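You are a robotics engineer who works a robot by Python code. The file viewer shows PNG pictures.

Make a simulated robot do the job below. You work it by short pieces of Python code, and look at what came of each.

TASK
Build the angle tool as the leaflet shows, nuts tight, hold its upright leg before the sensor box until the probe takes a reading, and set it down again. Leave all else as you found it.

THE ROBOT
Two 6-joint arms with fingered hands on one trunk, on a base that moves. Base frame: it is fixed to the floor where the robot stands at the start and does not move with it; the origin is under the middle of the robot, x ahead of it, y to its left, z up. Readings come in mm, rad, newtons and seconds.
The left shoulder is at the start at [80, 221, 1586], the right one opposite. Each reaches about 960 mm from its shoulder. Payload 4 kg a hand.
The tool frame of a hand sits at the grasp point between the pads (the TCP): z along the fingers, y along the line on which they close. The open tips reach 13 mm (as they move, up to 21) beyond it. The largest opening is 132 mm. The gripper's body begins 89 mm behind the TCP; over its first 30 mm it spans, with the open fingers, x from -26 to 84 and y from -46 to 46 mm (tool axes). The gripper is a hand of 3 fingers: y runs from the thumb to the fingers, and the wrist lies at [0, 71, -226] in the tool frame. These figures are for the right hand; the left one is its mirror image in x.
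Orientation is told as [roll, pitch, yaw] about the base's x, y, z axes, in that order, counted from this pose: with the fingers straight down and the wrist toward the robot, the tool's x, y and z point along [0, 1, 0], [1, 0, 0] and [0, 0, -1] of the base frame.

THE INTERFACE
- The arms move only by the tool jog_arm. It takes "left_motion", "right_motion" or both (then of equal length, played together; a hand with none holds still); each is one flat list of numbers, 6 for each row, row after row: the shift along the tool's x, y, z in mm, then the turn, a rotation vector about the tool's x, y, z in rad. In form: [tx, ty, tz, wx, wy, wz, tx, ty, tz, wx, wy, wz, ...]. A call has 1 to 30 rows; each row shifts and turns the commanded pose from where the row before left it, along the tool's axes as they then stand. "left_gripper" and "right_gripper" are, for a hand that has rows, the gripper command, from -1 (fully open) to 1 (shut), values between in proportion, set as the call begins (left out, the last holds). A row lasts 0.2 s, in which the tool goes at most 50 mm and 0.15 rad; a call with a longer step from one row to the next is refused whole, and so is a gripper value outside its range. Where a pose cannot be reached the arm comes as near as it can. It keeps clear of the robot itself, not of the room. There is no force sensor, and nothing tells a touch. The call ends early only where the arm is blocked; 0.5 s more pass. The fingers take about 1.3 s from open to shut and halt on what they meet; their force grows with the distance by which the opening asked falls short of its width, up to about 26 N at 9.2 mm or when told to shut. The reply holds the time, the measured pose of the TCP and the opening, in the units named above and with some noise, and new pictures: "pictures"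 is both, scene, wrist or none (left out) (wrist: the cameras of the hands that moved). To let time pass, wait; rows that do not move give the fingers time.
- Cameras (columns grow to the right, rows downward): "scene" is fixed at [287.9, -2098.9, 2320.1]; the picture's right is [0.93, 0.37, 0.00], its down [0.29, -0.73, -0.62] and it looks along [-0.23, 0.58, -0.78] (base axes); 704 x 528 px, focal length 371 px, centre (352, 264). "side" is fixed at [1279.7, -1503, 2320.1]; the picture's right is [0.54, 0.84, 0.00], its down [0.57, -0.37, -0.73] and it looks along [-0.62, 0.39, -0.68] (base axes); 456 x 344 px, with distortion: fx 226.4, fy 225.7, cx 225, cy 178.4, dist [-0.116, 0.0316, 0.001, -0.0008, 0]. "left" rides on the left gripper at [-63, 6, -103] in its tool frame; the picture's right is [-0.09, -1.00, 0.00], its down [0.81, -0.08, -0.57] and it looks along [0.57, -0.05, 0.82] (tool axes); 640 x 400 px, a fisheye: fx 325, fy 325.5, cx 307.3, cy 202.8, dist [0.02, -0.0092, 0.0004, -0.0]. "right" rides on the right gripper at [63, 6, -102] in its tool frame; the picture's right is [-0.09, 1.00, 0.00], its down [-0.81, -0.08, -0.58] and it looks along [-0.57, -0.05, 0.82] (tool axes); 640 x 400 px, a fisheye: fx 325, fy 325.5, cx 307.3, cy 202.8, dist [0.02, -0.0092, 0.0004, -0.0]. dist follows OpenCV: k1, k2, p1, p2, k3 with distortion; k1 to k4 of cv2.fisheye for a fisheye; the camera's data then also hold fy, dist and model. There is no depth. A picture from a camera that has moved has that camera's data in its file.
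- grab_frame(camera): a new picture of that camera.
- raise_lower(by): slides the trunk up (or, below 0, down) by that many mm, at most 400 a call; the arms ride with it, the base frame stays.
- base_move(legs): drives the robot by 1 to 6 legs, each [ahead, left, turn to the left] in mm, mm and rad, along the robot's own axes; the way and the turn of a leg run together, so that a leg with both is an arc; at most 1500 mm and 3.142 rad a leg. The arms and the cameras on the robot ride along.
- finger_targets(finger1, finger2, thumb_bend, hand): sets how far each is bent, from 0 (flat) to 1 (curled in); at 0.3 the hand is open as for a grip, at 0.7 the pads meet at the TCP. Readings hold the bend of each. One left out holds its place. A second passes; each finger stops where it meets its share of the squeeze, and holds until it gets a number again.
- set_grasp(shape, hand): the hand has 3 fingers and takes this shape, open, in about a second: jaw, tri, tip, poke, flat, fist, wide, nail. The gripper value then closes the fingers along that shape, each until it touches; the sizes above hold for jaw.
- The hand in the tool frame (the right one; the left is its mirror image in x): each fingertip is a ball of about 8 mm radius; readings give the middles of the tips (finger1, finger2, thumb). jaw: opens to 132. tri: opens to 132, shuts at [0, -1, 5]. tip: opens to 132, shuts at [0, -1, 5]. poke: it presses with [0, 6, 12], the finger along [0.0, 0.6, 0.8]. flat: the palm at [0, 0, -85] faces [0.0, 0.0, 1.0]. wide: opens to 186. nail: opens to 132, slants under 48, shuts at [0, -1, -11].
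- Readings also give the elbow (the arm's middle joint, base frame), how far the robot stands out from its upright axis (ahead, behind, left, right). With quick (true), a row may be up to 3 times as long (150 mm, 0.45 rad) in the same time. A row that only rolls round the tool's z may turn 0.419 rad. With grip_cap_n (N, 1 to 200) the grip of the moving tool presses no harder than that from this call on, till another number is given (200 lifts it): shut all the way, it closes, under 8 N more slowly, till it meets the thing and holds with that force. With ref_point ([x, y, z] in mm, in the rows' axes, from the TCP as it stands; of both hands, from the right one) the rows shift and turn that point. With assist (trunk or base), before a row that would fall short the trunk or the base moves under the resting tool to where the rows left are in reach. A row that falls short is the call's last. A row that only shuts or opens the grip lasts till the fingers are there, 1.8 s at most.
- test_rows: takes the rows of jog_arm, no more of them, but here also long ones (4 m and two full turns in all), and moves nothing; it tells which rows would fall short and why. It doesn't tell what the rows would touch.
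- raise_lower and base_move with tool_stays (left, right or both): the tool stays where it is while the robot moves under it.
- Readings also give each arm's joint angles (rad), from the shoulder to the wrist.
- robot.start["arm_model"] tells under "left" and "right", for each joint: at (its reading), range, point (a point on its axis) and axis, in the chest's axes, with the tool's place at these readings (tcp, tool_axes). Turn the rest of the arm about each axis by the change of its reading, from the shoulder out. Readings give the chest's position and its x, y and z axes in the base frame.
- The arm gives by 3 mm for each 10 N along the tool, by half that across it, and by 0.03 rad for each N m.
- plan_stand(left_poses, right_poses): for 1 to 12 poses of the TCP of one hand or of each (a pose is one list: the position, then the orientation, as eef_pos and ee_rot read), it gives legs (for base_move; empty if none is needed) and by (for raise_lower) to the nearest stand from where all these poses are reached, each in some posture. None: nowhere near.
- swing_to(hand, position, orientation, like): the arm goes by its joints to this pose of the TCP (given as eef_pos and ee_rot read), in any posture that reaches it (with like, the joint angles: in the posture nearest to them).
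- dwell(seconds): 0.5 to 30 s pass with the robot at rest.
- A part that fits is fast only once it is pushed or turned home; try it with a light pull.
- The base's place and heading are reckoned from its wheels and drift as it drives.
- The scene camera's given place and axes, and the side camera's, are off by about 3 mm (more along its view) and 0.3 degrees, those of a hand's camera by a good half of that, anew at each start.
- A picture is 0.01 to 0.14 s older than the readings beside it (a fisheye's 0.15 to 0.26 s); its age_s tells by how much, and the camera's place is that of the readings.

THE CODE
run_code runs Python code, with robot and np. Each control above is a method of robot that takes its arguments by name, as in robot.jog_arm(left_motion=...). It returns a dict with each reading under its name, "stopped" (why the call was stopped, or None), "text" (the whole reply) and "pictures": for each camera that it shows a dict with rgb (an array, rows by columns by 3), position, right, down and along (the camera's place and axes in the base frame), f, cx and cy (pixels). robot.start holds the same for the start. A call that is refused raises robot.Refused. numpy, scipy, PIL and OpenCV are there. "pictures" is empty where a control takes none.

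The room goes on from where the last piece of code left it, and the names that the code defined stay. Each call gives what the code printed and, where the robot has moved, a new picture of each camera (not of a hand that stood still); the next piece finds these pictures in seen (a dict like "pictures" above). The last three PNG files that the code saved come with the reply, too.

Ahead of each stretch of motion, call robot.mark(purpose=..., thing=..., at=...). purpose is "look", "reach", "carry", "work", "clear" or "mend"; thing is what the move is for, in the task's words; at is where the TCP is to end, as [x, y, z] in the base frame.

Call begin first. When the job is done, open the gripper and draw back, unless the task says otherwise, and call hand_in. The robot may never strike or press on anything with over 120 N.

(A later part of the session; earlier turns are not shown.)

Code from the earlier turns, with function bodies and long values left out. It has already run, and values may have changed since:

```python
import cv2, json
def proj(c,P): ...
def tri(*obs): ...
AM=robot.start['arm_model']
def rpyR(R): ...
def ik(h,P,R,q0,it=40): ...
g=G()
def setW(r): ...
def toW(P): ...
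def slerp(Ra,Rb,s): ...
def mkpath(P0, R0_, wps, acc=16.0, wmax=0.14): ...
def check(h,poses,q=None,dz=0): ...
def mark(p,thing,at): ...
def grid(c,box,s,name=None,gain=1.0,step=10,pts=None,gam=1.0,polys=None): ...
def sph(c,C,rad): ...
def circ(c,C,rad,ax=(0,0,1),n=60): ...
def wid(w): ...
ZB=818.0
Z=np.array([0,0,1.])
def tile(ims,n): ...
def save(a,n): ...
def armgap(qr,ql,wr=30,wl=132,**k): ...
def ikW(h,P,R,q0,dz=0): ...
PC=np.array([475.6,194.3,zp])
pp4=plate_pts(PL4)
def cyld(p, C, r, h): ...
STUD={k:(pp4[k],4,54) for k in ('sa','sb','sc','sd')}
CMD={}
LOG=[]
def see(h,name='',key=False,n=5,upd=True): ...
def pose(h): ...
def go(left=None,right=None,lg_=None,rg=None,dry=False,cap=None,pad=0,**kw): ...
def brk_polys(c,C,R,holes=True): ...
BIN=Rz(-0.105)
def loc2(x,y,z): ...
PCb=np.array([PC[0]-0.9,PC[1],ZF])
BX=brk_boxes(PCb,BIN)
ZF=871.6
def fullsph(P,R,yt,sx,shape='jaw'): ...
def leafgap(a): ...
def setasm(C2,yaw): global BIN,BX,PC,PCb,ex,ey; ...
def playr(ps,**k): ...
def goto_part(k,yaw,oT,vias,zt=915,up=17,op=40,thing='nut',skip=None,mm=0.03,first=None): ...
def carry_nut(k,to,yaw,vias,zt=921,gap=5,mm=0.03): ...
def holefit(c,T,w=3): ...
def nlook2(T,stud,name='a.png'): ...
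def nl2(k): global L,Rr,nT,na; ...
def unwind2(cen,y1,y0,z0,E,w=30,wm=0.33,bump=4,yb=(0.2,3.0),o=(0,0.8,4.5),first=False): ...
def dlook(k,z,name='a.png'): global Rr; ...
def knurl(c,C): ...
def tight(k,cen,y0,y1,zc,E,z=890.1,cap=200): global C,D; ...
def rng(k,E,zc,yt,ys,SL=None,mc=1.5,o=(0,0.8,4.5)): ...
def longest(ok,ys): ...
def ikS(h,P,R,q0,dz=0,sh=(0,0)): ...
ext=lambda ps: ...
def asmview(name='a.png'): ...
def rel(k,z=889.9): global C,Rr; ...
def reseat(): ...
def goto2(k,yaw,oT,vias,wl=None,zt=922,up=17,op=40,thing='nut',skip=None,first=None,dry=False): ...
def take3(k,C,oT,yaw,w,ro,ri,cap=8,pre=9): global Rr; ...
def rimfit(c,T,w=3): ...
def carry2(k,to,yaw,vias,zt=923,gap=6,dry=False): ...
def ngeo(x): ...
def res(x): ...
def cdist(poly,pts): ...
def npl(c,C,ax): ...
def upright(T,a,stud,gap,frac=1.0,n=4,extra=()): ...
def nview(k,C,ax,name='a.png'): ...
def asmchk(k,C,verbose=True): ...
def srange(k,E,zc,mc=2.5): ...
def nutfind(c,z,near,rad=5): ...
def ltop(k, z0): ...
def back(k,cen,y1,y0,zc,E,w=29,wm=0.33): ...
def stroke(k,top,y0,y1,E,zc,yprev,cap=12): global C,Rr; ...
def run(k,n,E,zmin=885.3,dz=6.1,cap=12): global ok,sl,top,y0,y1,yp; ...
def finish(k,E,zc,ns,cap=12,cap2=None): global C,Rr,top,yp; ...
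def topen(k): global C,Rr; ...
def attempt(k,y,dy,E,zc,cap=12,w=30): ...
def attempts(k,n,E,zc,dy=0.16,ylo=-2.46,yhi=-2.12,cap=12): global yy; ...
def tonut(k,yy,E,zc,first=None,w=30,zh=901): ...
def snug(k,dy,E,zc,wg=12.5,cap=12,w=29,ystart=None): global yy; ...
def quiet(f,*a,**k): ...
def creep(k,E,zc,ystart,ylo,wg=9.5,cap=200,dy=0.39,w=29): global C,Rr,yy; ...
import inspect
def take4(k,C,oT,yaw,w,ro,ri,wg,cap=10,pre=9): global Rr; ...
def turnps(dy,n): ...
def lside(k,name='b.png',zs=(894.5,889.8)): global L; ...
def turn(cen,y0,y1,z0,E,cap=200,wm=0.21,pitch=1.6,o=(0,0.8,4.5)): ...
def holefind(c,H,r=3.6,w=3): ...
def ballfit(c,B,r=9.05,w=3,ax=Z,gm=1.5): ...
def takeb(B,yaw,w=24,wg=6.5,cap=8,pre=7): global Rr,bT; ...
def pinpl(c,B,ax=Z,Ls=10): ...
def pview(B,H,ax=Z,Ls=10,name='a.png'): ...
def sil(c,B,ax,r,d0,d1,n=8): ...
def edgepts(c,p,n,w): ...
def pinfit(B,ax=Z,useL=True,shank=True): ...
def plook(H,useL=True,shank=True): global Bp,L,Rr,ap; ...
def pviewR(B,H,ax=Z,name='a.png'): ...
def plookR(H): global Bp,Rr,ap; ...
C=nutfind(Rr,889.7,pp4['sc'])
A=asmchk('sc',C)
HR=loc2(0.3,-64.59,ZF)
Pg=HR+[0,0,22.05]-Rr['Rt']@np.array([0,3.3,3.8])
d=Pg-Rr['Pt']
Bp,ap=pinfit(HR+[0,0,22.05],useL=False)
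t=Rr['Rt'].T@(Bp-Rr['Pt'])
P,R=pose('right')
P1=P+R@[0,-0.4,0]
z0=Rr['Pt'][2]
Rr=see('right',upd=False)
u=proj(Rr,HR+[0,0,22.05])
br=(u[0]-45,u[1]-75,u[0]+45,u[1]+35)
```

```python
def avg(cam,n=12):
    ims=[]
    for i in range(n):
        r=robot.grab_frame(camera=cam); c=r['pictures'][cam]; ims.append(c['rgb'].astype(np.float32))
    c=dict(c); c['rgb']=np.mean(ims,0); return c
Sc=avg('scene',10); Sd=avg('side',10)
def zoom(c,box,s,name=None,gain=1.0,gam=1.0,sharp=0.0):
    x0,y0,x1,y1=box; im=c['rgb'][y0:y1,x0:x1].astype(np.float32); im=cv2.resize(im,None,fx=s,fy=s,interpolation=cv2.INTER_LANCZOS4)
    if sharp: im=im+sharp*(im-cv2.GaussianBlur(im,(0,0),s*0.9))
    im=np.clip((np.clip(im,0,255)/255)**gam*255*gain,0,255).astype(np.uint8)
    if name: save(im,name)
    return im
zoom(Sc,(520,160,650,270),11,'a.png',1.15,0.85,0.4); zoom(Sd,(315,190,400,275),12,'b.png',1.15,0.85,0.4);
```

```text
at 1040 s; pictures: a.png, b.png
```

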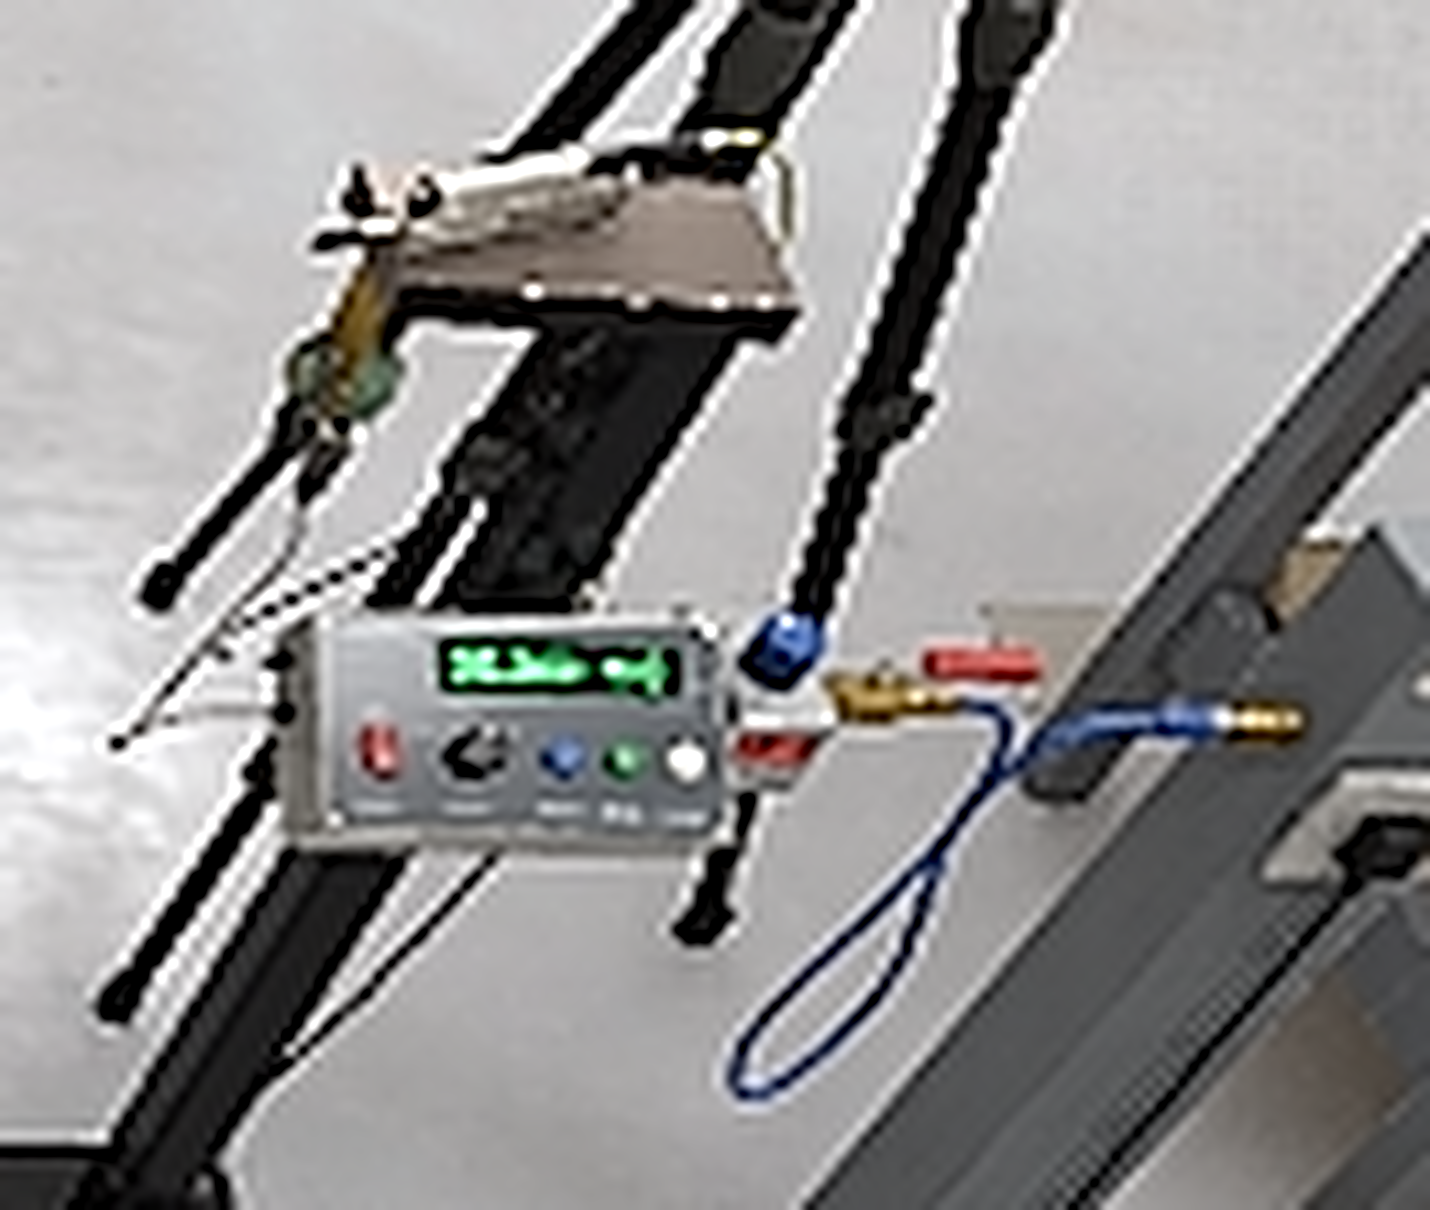

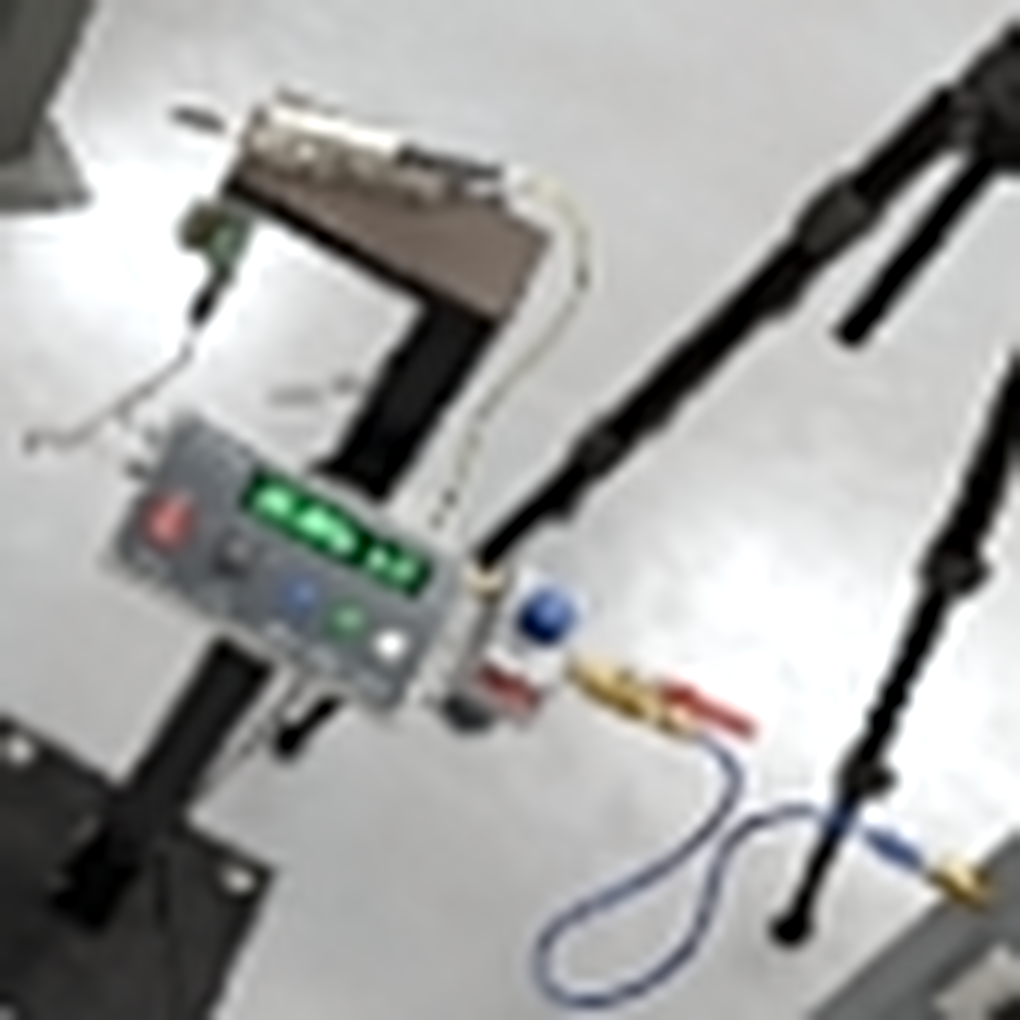

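```python
for h,t,d,P,e,er in LOG:
    if t<260: print(h[0],round(t),round(d),P.round(0),e.round(1),er.round(3))
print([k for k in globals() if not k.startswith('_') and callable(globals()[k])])
print(list(g.__dict__.keys()))
```

```text
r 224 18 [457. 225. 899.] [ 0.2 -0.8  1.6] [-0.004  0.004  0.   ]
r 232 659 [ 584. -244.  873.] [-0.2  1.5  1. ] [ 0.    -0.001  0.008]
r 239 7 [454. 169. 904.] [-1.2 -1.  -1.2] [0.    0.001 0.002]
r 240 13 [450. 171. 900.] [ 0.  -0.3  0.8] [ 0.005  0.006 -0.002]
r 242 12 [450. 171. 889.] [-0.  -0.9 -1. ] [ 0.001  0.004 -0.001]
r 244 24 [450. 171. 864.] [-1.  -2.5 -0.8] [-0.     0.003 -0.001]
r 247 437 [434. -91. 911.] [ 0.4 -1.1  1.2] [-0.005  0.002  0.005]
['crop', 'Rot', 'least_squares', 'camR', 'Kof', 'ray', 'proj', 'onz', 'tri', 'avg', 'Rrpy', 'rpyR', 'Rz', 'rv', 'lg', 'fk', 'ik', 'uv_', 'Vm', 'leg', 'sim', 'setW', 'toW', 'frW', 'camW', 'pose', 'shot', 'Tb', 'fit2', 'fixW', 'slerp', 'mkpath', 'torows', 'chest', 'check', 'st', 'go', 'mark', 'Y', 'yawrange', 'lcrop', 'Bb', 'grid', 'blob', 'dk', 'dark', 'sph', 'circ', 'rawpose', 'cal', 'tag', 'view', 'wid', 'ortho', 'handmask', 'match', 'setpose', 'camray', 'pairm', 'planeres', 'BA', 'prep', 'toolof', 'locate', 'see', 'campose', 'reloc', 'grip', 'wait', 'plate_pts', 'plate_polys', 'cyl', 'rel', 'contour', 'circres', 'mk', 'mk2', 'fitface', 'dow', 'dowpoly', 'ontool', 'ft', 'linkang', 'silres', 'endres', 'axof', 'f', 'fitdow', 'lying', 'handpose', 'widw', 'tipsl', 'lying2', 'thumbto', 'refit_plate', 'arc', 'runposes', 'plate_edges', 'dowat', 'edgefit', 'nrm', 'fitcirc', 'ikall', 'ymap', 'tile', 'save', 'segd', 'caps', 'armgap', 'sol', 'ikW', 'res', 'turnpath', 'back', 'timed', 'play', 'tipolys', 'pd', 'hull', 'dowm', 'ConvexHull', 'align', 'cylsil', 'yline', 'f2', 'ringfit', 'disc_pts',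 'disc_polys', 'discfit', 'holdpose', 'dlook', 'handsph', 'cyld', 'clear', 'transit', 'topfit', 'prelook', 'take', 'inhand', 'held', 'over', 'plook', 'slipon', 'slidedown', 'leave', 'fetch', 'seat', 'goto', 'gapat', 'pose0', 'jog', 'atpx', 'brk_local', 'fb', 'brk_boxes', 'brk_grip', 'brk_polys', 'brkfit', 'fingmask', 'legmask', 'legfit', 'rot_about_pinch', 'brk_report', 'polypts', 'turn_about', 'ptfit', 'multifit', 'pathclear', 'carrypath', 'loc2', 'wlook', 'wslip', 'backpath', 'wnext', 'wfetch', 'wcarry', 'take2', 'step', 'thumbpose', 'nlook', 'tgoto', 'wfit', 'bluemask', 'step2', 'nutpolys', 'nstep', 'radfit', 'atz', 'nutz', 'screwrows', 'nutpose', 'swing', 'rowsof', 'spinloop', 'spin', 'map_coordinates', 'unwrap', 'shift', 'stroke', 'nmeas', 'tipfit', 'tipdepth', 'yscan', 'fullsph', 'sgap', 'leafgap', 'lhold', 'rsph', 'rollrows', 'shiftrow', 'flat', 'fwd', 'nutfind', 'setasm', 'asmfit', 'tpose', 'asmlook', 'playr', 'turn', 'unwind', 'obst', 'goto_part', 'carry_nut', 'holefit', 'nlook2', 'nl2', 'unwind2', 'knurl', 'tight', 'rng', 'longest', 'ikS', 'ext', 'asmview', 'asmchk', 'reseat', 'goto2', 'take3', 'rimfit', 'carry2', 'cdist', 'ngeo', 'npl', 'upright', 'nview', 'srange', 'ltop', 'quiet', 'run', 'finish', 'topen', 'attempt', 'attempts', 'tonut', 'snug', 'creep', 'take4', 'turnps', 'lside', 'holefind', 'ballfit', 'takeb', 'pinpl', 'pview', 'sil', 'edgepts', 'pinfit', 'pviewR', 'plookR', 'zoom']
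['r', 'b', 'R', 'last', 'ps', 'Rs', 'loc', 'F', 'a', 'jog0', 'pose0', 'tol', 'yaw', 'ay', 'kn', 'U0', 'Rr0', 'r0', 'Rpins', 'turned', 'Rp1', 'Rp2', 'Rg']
at 1040 s; pictures: none, as the robot has not moved
```

```python
L=see('left',upd=False); Rr=see('right',upd=False)
C=nutfind(Rr,889.7,pp4['sc']+[0,-4,0]); A=asmchk('sc',C); setasm(*A); HR=loc2(0.3,-64.59,ZF); HL=loc2(0.54,63.14,ZF)
pl=[circ(L,np.r_[PC[:2],z],r) for z,r in [(821.2,65),(834.5,65),(848.3,57)]]
grid(L,(130,0,380,150),6,'a.png',1.5,gam=0.8,polys=pl+brk_polys(L,PCb,BIN)[:4],step=20)
```

```text
loc  154 rms 0.30 Pt [472.18 217.55 869.55] d [-0.87  1.29 -0.05] rpy [ 0.005 -1.197 -0.983]
loc  181 rms 0.30 Pt [513.65 -28.95 902.26] d [ 0.56 -0.11 -1.54] rpy [ 0.002  0.004 -1.689]
   asm [517.7  28.6  -7.3] ['sc', 'sb'] res 0.0
at 1040 s; pictures: a.png
```

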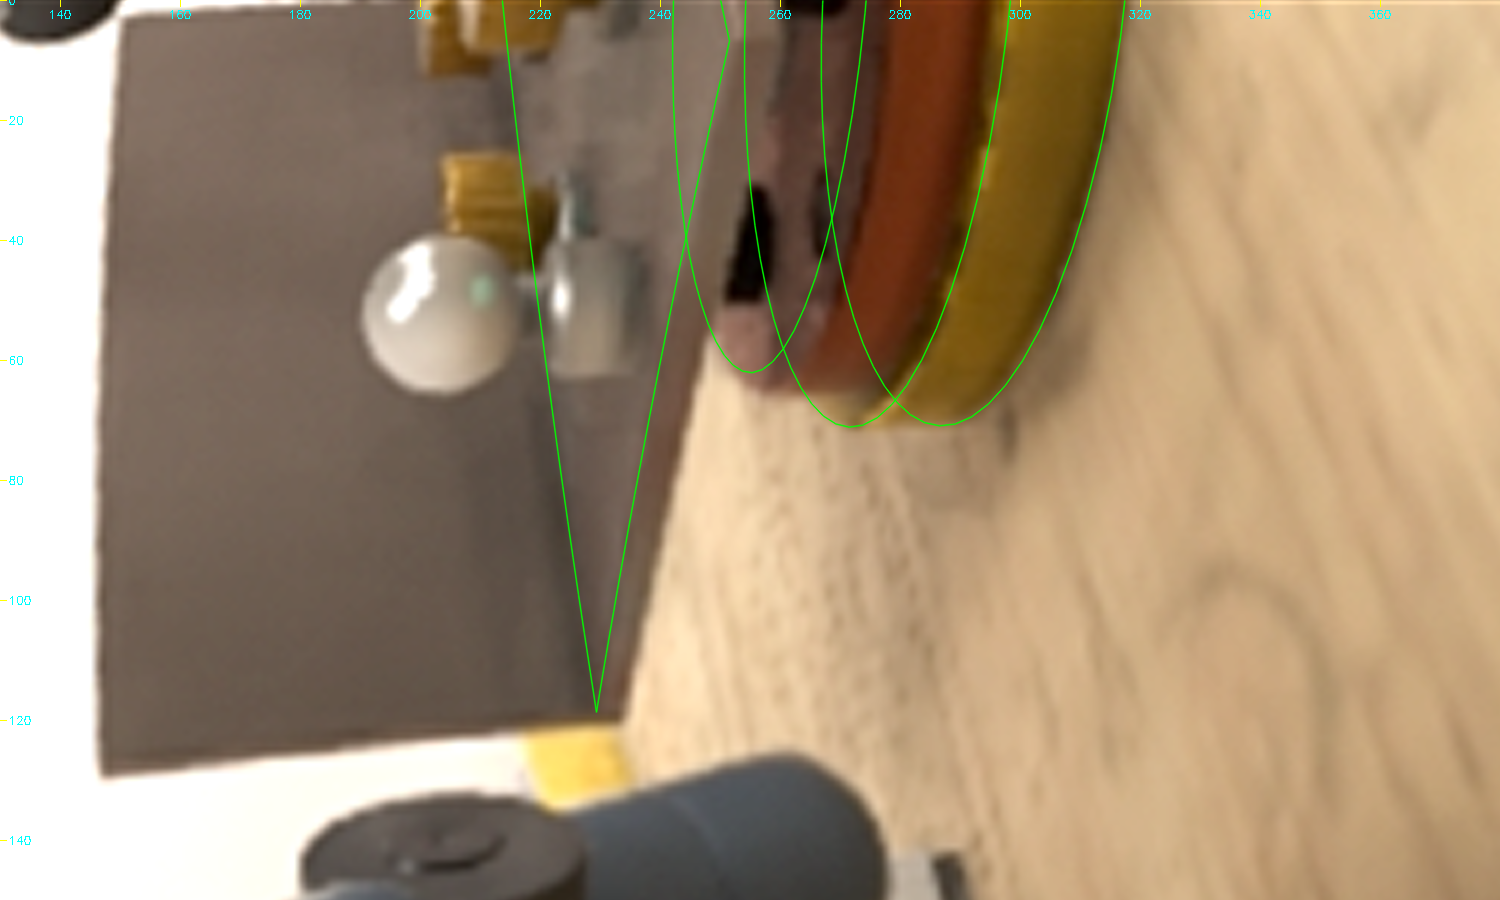

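```python
def s2(X,Y_): return (520+X/11-0.5,160+Y_/11-0.5)
def d2(X,Y_): return (315+X/12-0.5,190+Y_/12-0.5)
for nm,a,b in [('tip',(315,243),(172,112)),('cyl front',(385,232),(243,130)),('cyl mid',(590,160),(400,152)),('cyl rear',(760,140),(548,186)),('green',(345,380),(213,235)),('plug',(305,495),(198,318)),('plate fr',(385,288),(228,183)),('plate rr',(798,310),(503,315)),('plate rl',(740,182),(550,237)),('top thing',(390,190),(290,100)),('switch',(380,752),(168,520)),('white',(688,760),(390,645)),('reg',(785,645),(547,612))]:
    print(nm,tri((Sc,s2(*a)),(Sd,d2(*b))))
print({k:v for k,v in g.r.items() if k not in ('text','pictures')})
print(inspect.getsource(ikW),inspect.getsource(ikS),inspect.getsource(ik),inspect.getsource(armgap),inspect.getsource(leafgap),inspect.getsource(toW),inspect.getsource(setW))
```

```text
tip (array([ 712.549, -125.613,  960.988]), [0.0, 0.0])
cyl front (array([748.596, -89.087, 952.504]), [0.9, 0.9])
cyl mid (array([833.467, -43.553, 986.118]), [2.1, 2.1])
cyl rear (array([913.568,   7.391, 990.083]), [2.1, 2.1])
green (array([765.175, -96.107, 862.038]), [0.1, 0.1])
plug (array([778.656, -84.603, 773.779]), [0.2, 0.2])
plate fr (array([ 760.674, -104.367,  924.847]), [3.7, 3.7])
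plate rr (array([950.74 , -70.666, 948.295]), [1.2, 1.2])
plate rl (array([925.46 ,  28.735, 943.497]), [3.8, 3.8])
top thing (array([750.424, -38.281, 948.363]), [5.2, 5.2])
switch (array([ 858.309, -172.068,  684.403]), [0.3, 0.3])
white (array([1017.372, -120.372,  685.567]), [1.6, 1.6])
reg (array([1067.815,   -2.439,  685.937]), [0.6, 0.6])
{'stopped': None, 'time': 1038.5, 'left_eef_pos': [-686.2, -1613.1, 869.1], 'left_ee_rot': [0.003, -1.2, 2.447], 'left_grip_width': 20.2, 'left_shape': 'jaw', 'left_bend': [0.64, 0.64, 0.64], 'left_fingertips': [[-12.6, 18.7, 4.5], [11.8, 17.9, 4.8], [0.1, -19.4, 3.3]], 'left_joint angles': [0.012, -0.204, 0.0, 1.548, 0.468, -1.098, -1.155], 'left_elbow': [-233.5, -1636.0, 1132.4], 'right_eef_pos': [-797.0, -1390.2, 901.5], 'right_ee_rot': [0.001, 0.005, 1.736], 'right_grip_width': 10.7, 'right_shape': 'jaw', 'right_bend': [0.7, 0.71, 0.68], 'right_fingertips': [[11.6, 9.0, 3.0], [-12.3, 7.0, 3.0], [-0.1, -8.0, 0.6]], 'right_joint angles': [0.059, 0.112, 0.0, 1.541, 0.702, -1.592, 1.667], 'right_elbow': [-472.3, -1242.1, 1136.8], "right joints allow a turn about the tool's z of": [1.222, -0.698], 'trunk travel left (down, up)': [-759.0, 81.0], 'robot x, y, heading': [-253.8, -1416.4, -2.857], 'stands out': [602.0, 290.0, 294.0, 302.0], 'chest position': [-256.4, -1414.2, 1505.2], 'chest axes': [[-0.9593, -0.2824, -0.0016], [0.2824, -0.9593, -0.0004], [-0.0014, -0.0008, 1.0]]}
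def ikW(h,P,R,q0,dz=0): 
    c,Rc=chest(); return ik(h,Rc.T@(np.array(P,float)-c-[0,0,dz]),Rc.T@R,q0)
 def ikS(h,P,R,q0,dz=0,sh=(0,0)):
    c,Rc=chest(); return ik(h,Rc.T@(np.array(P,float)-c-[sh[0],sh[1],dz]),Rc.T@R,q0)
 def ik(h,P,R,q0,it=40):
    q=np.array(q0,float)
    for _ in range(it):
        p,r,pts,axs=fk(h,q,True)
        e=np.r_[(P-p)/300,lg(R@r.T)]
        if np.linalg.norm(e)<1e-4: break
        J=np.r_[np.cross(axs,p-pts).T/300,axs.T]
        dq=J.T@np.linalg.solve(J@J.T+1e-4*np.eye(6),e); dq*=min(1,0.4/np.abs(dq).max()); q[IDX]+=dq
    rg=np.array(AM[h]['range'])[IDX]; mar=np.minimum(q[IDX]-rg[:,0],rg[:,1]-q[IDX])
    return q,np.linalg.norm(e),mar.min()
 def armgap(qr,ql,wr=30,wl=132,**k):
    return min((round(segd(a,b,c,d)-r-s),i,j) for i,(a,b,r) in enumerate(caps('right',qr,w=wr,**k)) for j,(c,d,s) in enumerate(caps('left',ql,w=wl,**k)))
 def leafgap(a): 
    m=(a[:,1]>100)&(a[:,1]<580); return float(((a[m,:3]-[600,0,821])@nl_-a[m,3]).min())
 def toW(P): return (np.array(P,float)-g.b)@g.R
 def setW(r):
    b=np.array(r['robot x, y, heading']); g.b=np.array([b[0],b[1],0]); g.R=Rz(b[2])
at 1040 s; pictures: none, as the robot has not moved
```

```python
ZU=ZF-4.6
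def holdR(lx,ly,az,pit,below,opn=0):
    # lower digits' tip centres at local (lx,ly); az = heading of the fingers in the tool's frame; below: 'f' fingers or 't' thumb
    zt=BIN@np.array([np.cos(az)*np.cos(pit),np.sin(az)*np.cos(pit),-np.sin(pit)]); up=Z-zt*(Z@zt); up/=np.linalg.norm(up)
    y=up if below=='t' else -up; R=np.c_[np.cross(y,zt),y,zt]
    sep=(4.6+16+(1.0 if below=='t' else -1.0)*np.sin(pit)*-1)/np.cos(pit); yt=(sep-1)/2
    low=np.array([0,-yt-1,3.8]) if below=='t' else np.array([0,yt,4.8]); r=8.5 if below=='t' else 7.5
    return loc2(lx,ly,ZU-r)-R@low,R,yt
def toolobs():
    o={j:(np.r_[pp4[j][:2],889.8],12.8,18) for j in STUD}
    o.update({'sl'+j:(np.r_[pp4[j][:2],ZU],9,21) for j in STUD})
    o.update({'disc':(np.r_[PC[:2],846.8],60.5,13),'plate':(np.r_[PC[:2],834.5],65,13.3),'pL':(HL+[0,0,31],9,31),'pR':(HR+[0,0,31],9,31),'shL':(HL,3.3,10),'shR':(HR,3.3,10),'ped':(np.array([688,-114,850.]),35,30)})
    return o
def hclear(P,R,yt,sx,flat_=False):
    s=fullsph(P,R,yt,sx); p=s[:,:3]; d=[(round(float((cyld(p,*o)-s[:,3]).min()),1),k) for k,o in toolobs().items()]
    for k,(Cb,Rb_,hs) in dict(BX).items():
        if k=='flat' and not flat_: continue
        q=np.abs((p-Cb)@Rb_)-hs; d.append((round(float((np.linalg.norm(np.maximum(q,0),axis=1)+np.minimum(q.max(1),0)-s[:,3]).min()),1),k))
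    m=p[:,0]>330; d.append((round(float((p[m,2]-s[m,3]-ZB).min()),1),'bench'))
    m=(p[:,0]>390)&(p[:,1]<-190)
    if m.any(): d.append((round(float((p[m,2]-s[m,3]-856).min()),1),'tray'))
    if ((p[:,1]>100)).any(): d.append((round(leafgap(s),1),'leaf'))
    return sorted(d)[:3]
qR=g.r['right_joint angles']; qL=g.r['left_joint angles']
print(np.array(AM['right']['range']).round(2).tolist())
for az in (1.57,1.3,1.0,0.7):
    for pit in (0.45,0.6,0.75,0.9):
        P,R,yt=holdR(42,-62,az,pit,'f'); q,e,m=ikW('right',P,R,qR)
        print('R',az,pit,round(yt,1),round(e,3),round(m,2),q.round(2),hclear(P,R,yt,1))
for az in (-1.3,-1.0,-0.7):
    for pit in (0.3,0.45,0.6):
        P,R,yt=holdR(-31,60,az,pit,'t'); q,e,m=ikW('left',P,R,qL)
        print('L',az,pit,round(yt,1),round(e,3),round(m,2),q.round(2),hclear(P,R,yt,-1))
```

```text
[[-1.87, 1.87], [-1.15, 2.16], [0.0, 0.0], [0.03, 2.57], [-2.86, 2.86], [-2.01, 2.01], [-3.0, 3.0]]
R 1.57 0.45 11.2 0.267 -0.0 [ 0.4   0.61  0.    0.18  1.51 -2.01  0.81] [(0.0, 'tray'), (6.5, 'sc'), (7.1, 'disc')]
R 1.57 0.6 12.3 0.148 0.13 [ 0.38  0.64  0.    0.17  1.42 -1.87  0.8 ] [(3.6, 'sc'), (6.0, 'disc'), (9.2, 'leg')]
R 1.57 0.75 14.0 0.015 0.15 [ 0.35  0.66  0.    0.19  1.35 -1.74  0.82] [(0.5, 'sc'), (5.1, 'disc'), (7.9, 'leg')]
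R 1.57 0.9 16.7 0.0 0.31 [ 0.31  0.42  0.    0.73  1.29 -1.7   1.12] [(-3.7, 'sc'), (4.5, 'disc'), (5.7, 'leg')]
R 1.3 0.45 11.2 0.103 0.2 [ 0.43  0.47  0.    0.32  1.7  -1.81  0.83] [(0.0, 'tray'), (6.4, 'disc'), (9.3, 'sc')]
R 1.3 0.6 12.3 0.0 0.33 [ 0.4   0.42  0.    0.5   1.61 -1.68  0.93] [(6.0, 'disc'), (7.5, 'sc'), (9.5, 'leg')]
R 1.3 0.75 14.0 0.0 0.44 [ 0.37  0.29  0.    0.83  1.51 -1.57  1.12] [(5.0, 'disc'), (5.1, 'sc'), (9.5, 'leg')]
R 1.3 0.9 16.7 0.0 0.52 [ 0.32  0.23  0.    1.02  1.39 -1.48  1.26] [(3.3, 'sc'), (4.1, 'disc'), (6.7, 'leg')]
R 1.0 0.45 11.2 0.0 0.46 [ 0.41  0.24  0.    0.66  1.91 -1.55  0.86] [(0.0, 'tray'), (5.0, 'disc'), (9.5, 'leg')]
R 1.0 0.6 12.3 0.0 0.61 [ 0.39  0.14  0.    0.93  1.78 -1.39  1.04] [(5.7, 'disc'), (7.4, 'leg'), (9.9, 'shR')]
R 1.0 0.75 14.0 0.0 0.73 [ 0.35  0.09  0.    1.11  1.63 -1.27  1.2 ] [(4.7, 'leg'), (5.0, 'disc'), (7.1, 'pR')]
R 1.0 0.9 16.7 0.0 0.83 [ 0.29  0.06  0.    1.24  1.46 -1.18  1.36] [(-0.8, 'leg'), (4.1, 'disc'), (4.6, 'pR')]
R 0.7 0.45 11.2 0.0 0.71 [ 0.33  0.01  0.    0.95  2.15 -1.24  0.79] [(1.4, 'disc'), (4.0, 'shR'), (6.3, 'leg')]
R 0.7 0.6 12.3 0.0 0.87 [ 0.3  -0.04  0.    1.15  1.99 -1.06  0.96] [(1.0, 'shR'), (3.4, 'leg'), (3.8, 'disc')]
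R 0.7 0.75 14.0 0.0 1.08 [ 0.26 -0.07  0.    1.29  1.78 -0.92  1.16] [(-1.1, 'pR'), (-0.2, 'leg'), (0.3, 'shR')]
R 0.7 0.9 16.7 0.0 1.08 [ 0.21 -0.07  0.    1.39  1.53 -0.82  1.41] [(-6.9, 'leg'), (-5.0, 'pR'), (0.3, 'shR')]
L -1.3 0.3 10.1 0.0 0.89 [-0.22  0.07  0.    1.22  0.59 -1.11 -1.37] [(2.6, 'pL'), (2.9, 'sa'), (5.2, 'disc')]
L -1.3 0.45 10.7 0.0 0.8 [-0.28  0.07  0.    1.3   0.4  -1.21 -1.21] [(-0.0, 'sa'), (1.2, 'pL'), (5.2, 'disc')]
L -1.3 0.6 11.6 0.0 0.69 [-0.34  0.1   0.    1.35  0.24 -1.31 -1.08] [(-2.7, 'sa'), (1.3, 'pL'), (5.0, 'disc')]
L -1.0 0.3 10.1 0.0 1.08 [-0.32 -0.06  0.    1.37  0.48 -0.93 -0.97] [(-0.2, 'sa'), (1.2, 'pL'), (5.2, 'disc')]
L -1.0 0.45 10.7 0.0 0.92 [-0.36 -0.04  0.    1.43  0.31 -1.09 -0.81] [(-3.2, 'sa'), (0.2, 'pL'), (5.2, 'disc')]
L -1.0 0.6 11.6 0.0 0.76 [-0.41  0.01  0.    1.46  0.18 -1.25 -0.7 ] [(-5.1, 'sa'), (-1.3, 'pL'), (5.0, 'disc')]
L -0.7 0.3 10.1 0.0 1.01 [-0.47 -0.14  0.    1.45  0.23 -0.77 -0.42] [(-3.9, 'sa'), (-1.1, 'pL'), (5.2, 'disc')]
L -0.7 0.45 10.7 0.0 1.01 [-0.49 -0.1   0.    1.5   0.14 -0.99 -0.33] [(-4.2, 'sa'), (-2.8, 'pL'), (4.0, 'shL')]
L -0.7 0.6 11.6 0.0 0.8 [-0.52 -0.04  0.    1.51  0.07 -1.21 -0.27] [(-6.7, 'sa'), (-3.4, 'pL'), (2.6, 'shL')]
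at 1040 s; pictures: none, as the robot has not moved
```

```python
GR=dict(lx=45,ly=-62,az=1.3,pit=0.75); GL=dict(lx=-33,ly=65,az=-1.35,pit=0.3)
def gposes():
    PR,RR,ytR=holdR(below='f',**GR); PL,RL,ytL=holdR(below='t',**GL); return PR,RR,ytR,PL,RL,ytL
PR,RR,ytR,PL,RL,ytL=gposes()
dR=BIN@[np.cos(GR['az']),np.sin(GR['az']),0]; dL=BIN@[np.cos(GL['az']),np.sin(GL['az']),0]
print(PR,rpyR(RR),ytR,PL,rpyR(RL),ytL)
for w in (13,22,26,30): print('R',w,hclear(PR,RR,w/2+8,1,True),hclear(PR,RR,w/2+8,1))
for w in (5,16,20,24): print('L',w,hclear(PL,RL,w/2+8,-1,True),hclear(PL,RL,w/2+8,-1))
P,R=pose('right'); Pl,Rl=pose('left')
wr=[(P+[0,0,2.5],R,2.5,1),(P+[0,-2,17],R,12,8),(loc2(22,-108,915),slerp(R,RR,0.5),25,20),(PR-34*dR+[0,0,6],RR,20,8),(PR-26*dR,RR,8)]
wl=[(PL-45*dL,RL,22,10),(PL-28*dL,RL,10)]
for h,(p0,r0),w,yt,sx in (('right',(P,R),wr,22,1),('left',(Pl,Rl),wl,18,-1)):
    ps=mkpath(p0,r0,w); print(h,len(ps),check(h,ps)); print([hclear(p,r,yt,sx,True)[0] for p,r in ps])
for s in (26,20,15,10,5,0): print(s,hclear(PR-s*dR,RR,22,1,True),hclear(PL-s*dL,RL,18,-1,True))
```

```text
[560.047 -30.792 873.047] [ 0.     0.821 -1.915] 14.042819814095965 [489.477  96.22  870.253] [-0.    -1.271 -1.423] 10.12687337103747
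R 13 [(-1.6, 'flat'), (4.7, 'disc'), (6.4, 'leg')] [(4.7, 'disc'), (6.4, 'leg'), (7.4, 'sc')]
R 22 [(1.5, 'flat'), (2.2, 'disc'), (5.8, 'leg')] [(2.2, 'disc'), (5.8, 'leg'), (6.7, 'sc')]
R 26 [(2.2, 'disc'), (2.8, 'flat'), (5.5, 'leg')] [(2.2, 'disc'), (5.5, 'leg'), (6.5, 'sc')]
R 30 [(3.1, 'disc'), (4.0, 'flat'), (5.3, 'leg')] [(3.1, 'disc'), (5.3, 'leg'), (6.3, 'sc')]
L 5 [(-0.2, 'flat'), (3.9, 'pL'), (7.7, 'disc')] [(3.9, 'pL'), (7.7, 'disc'), (8.7, 'sa')]
L 16 [(3.8, 'pL'), (4.6, 'disc'), (5.0, 'flat')] [(3.8, 'pL'), (4.6, 'disc'), (7.1, 'sa')]
L 20 [(3.8, 'pL'), (4.4, 'disc'), (6.6, 'sa')] [(3.8, 'pL'), (4.4, 'disc'), (6.6, 'sa')]
L 24 [(3.8, 'pL'), (4.9, 'disc'), (5.8, 'bench')] [(3.8, 'pL'), (4.9, 'disc'), (5.8, 'bench')]
right 10 {'margin': np.float64(0.36), 'err': np.float64(0.0), 'dq': np.float64(0.17), 'q': array([ 0.42,  0.31,  0.  ,  0.81,  1.49, -1.62,  1.11])}
[(2.1, 'pR'), (5.9, 'pR'), (7.4, 'pR'), (6.2, 'pR'), (13.3, 'pR'), (18.4, 'pR'), (19.1, 'pR'), (15.8, 'flat'), (9.8, 'flat'), (7.2, 'flat')]
left 6 {'margin': np.float64(0.8), 'err': np.float64(0.0), 'dq': np.float64(0.1), 'q': array([-0.13,  0.07,  0.  ,  1.23,  0.6 , -1.19, -1.49])}
[(10.6, 'bench'), (9.4, 'bench'), (8.2, 'bench'), (7.1, 'bench'), (6.8, 'bench'), (6.8, 'bench')]
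26 [(7.2, 'flat'), (12.4, 'leg'), (18.4, 'sc')] [(6.8, 'bench'), (6.9, 'flat'), (13.3, 'pL')]
20 [(6.3, 'flat'), (10.8, 'leg'), (14.6, 'sc')] [(6.8, 'bench'), (6.9, 'flat'), (9.4, 'pL')]
15 [(5.7, 'flat'), (9.4, 'leg'), (11.7, 'sc')] [(6.8, 'bench'), (6.9, 'flat'), (7.1, 'pL')]
10 [(5.1, 'flat'), (8.1, 'leg'), (9.2, 'sc')] [(6.0, 'pL'), (6.8, 'bench'), (6.9, 'flat')]
5 [(4.4, 'flat'), (6.3, 'disc'), (6.7, 'leg')] [(4.3, 'pL'), (6.8, 'bench'), (6.9, 'flat')]
0 [(2.6, 'disc'), (3.4, 'flat'), (5.4, 'leg')] [(3.8, 'pL'), (4.4, 'disc'), (6.6, 'sa')]
at 1040 s; pictures: none, as the robot has not moved
```

```python
GR=dict(lx=45,ly=-63,az=1.3,pit=0.7)
PR,RR,ytR,PL,RL,ytL=gposes(); print(hclear(PR,RR,ytR,1,True),hclear(PR,RR,22,1,True),ytR)
P,R=pose('right'); Pl,Rl=pose('left')
wr=[(P+[0,0,2.5],R,2.5,1),(P+[0,-2,17],R,12,8),(loc2(22,-108,915),slerp(R,RR,0.5),25,20),(PR-34*dR+[0,0,6],RR,20,8),(PR-26*dR,RR,8)]
wl=[(PL-45*dL+[0,0,1],RL,12,10),(PL-28*dL+[0,0,1],RL,8)]
ps=mkpath(P,R,wr); assert check('right',ps)['margin']>0.1 and min(hclear(p,r,22,1,True)[0][0] for p,r in ps[1:])>4
mark('reach','angle tool',PR); go(left=wl,right=wr,rg=wid(28),lg_=wid(20),cap=200,pad=2)
Rr=see('right'); L=see('left')
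def toolpl(c):
    return brk_polys(c,PCb,BIN)+[(circ(c,np.r_[pp4[j][:2],889.7],12.7),(255,255,0)) for j in STUD]+[(sph(c,H+[0,0,22],9),(0,255,255)) for H in (HL,HR)]+[(circ(c,np.r_[PC[:2],z],r),(255,0,255)) for z,r in [(846.5,60),(821.2,65)]]
def both(name='a.png',pl=True,gain=1.5):
    save(np.vstack([grid(c,(0,0,640,330),2.4,None,gain,gam=0.8,step=50,polys=toolpl(c) if pl else None) for c in (Rr,L)]),name)
both()
```

```text
[(-0.5, 'flat'), (5.3, 'disc'), (7.3, 'leg')] [(3.3, 'disc'), (5.3, 'flat'), (6.0, 'leg')] 13.387974565487557
left t 1042.2 P [486.6 121.9 870.3] e [ 1.3 -2.1 -0.9] rpy [-0.004 -1.269 -1.42 ] w 20.2 stopped None
right t 1042.2 P [550.7 -59.  872.4] e [-0.1 -1.7 -0.4] rpy [ 0.     0.873 -1.917] w 27.2 stopped None
loc  89 rms 0.31 Pt [551.58 -59.27 872.54] d [ 1.26 -0.35 -0.14] rpy [ 0.     0.873 -1.918]
   err vs cmd [ 0.75 -1.97 -0.3 ] [ 0.002 -0.001 -0.003]
loc  73 rms 0.35 Pt [486.72 122.67 870.51] d [-0.61  1.08  0.34] rpy [-0.008 -1.268 -1.416]
   err vs cmd [ 1.35 -1.24 -0.74] [0.002 0.003 0.   ]
at 1042 s; pictures: scene, right, left, side, a.png
```

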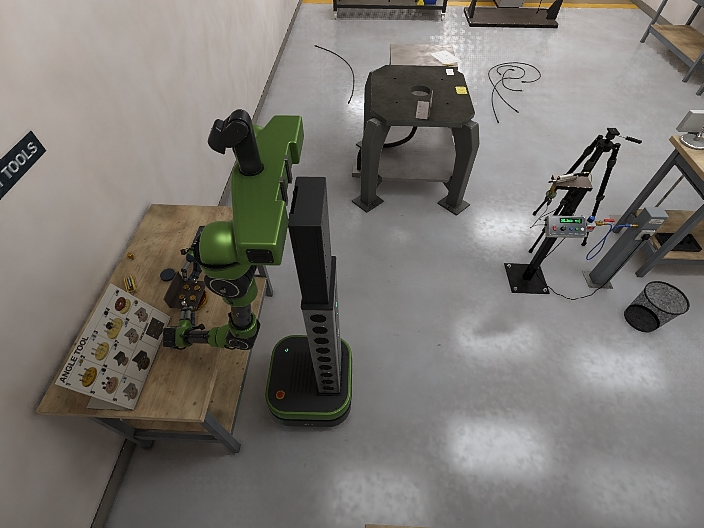

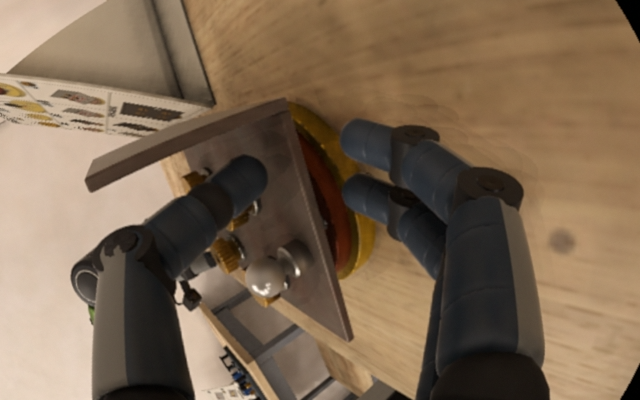

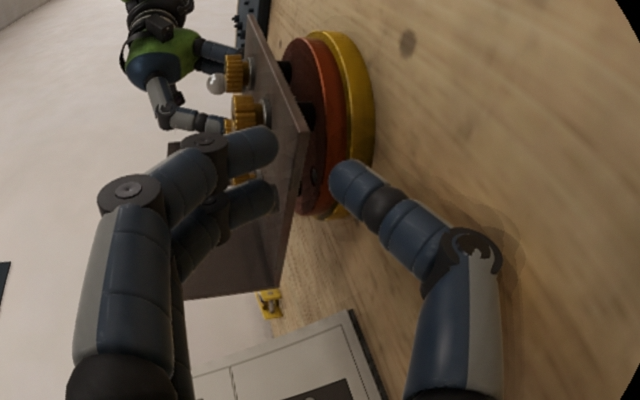

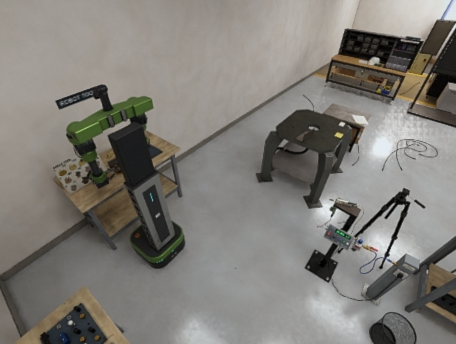

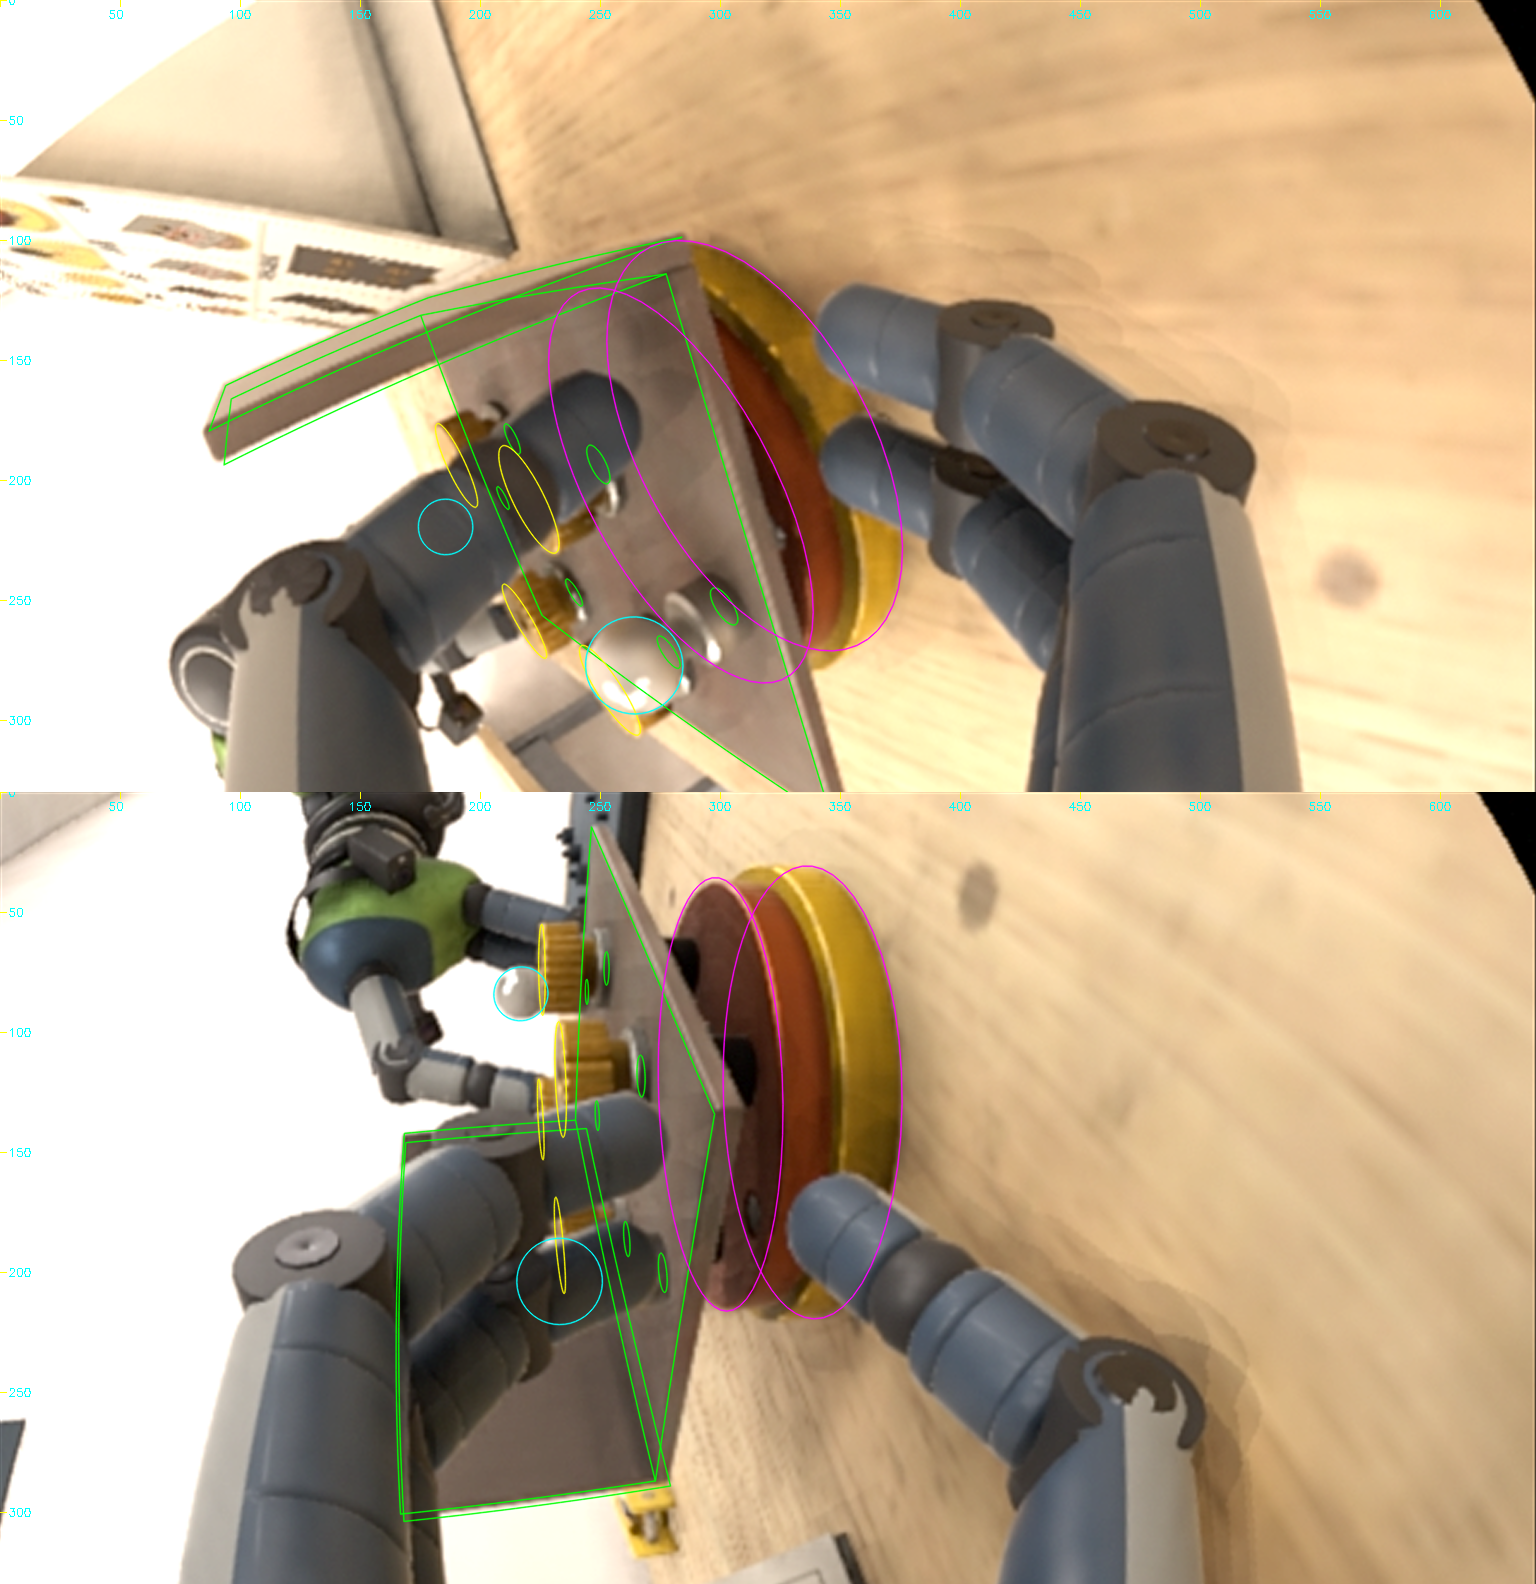

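```python
go(left=[(PL+[0,0,0.5],RL,7)],right=[(PR+[0,0,0.5],RR,7)],pad=1)
Rr=see('right',upd=False); L=see('left',upd=False)
def tipsloc(c): return [(BIN.T@(c['Pt']+c['Rt']@t-np.r_[PC[:2],0])).round(1).tolist() for t in c['tips']]
print(Rr['Pt']-PR,L['Pt']-PL,tipsloc(Rr),tipsloc(L)); both()
```

```text
left t 1043.5 P [489.3  94.4 870.8] e [-0.2 -1.9  0. ] rpy [ 0.02  -1.269 -1.443] w 20.2 stopped None
right t 1043.5 P [559.2 -32.  872.8] e [-0.4  0.9 -0.6] rpy [-0.     0.869 -1.917] w 27.2 stopped None
loc  81 rms 0.22 Pt [558.99 -32.31 872.56] d [ 0.08 -0.84 -0.35] rpy [-0.     0.869 -1.916]
loc  102 rms 0.39 Pt [489.19  96.27 869.97] d [-0.41  1.95 -1.07] rpy [ 0.014 -1.268 -1.435]
[-0.614  0.521 -0.273] [-0.288  0.05  -0.284] [[54.6, -70.7, 852.3], [30.6, -64.8, 852.1], [50.1, -40.9, 888.3]] [[-43.5, 52.9, 886.4], [-19.7, 58.3, 885.7], [-33.8, 68.0, 850.5]]
at 1044 s; pictures: scene, right, left, side, a.png
```

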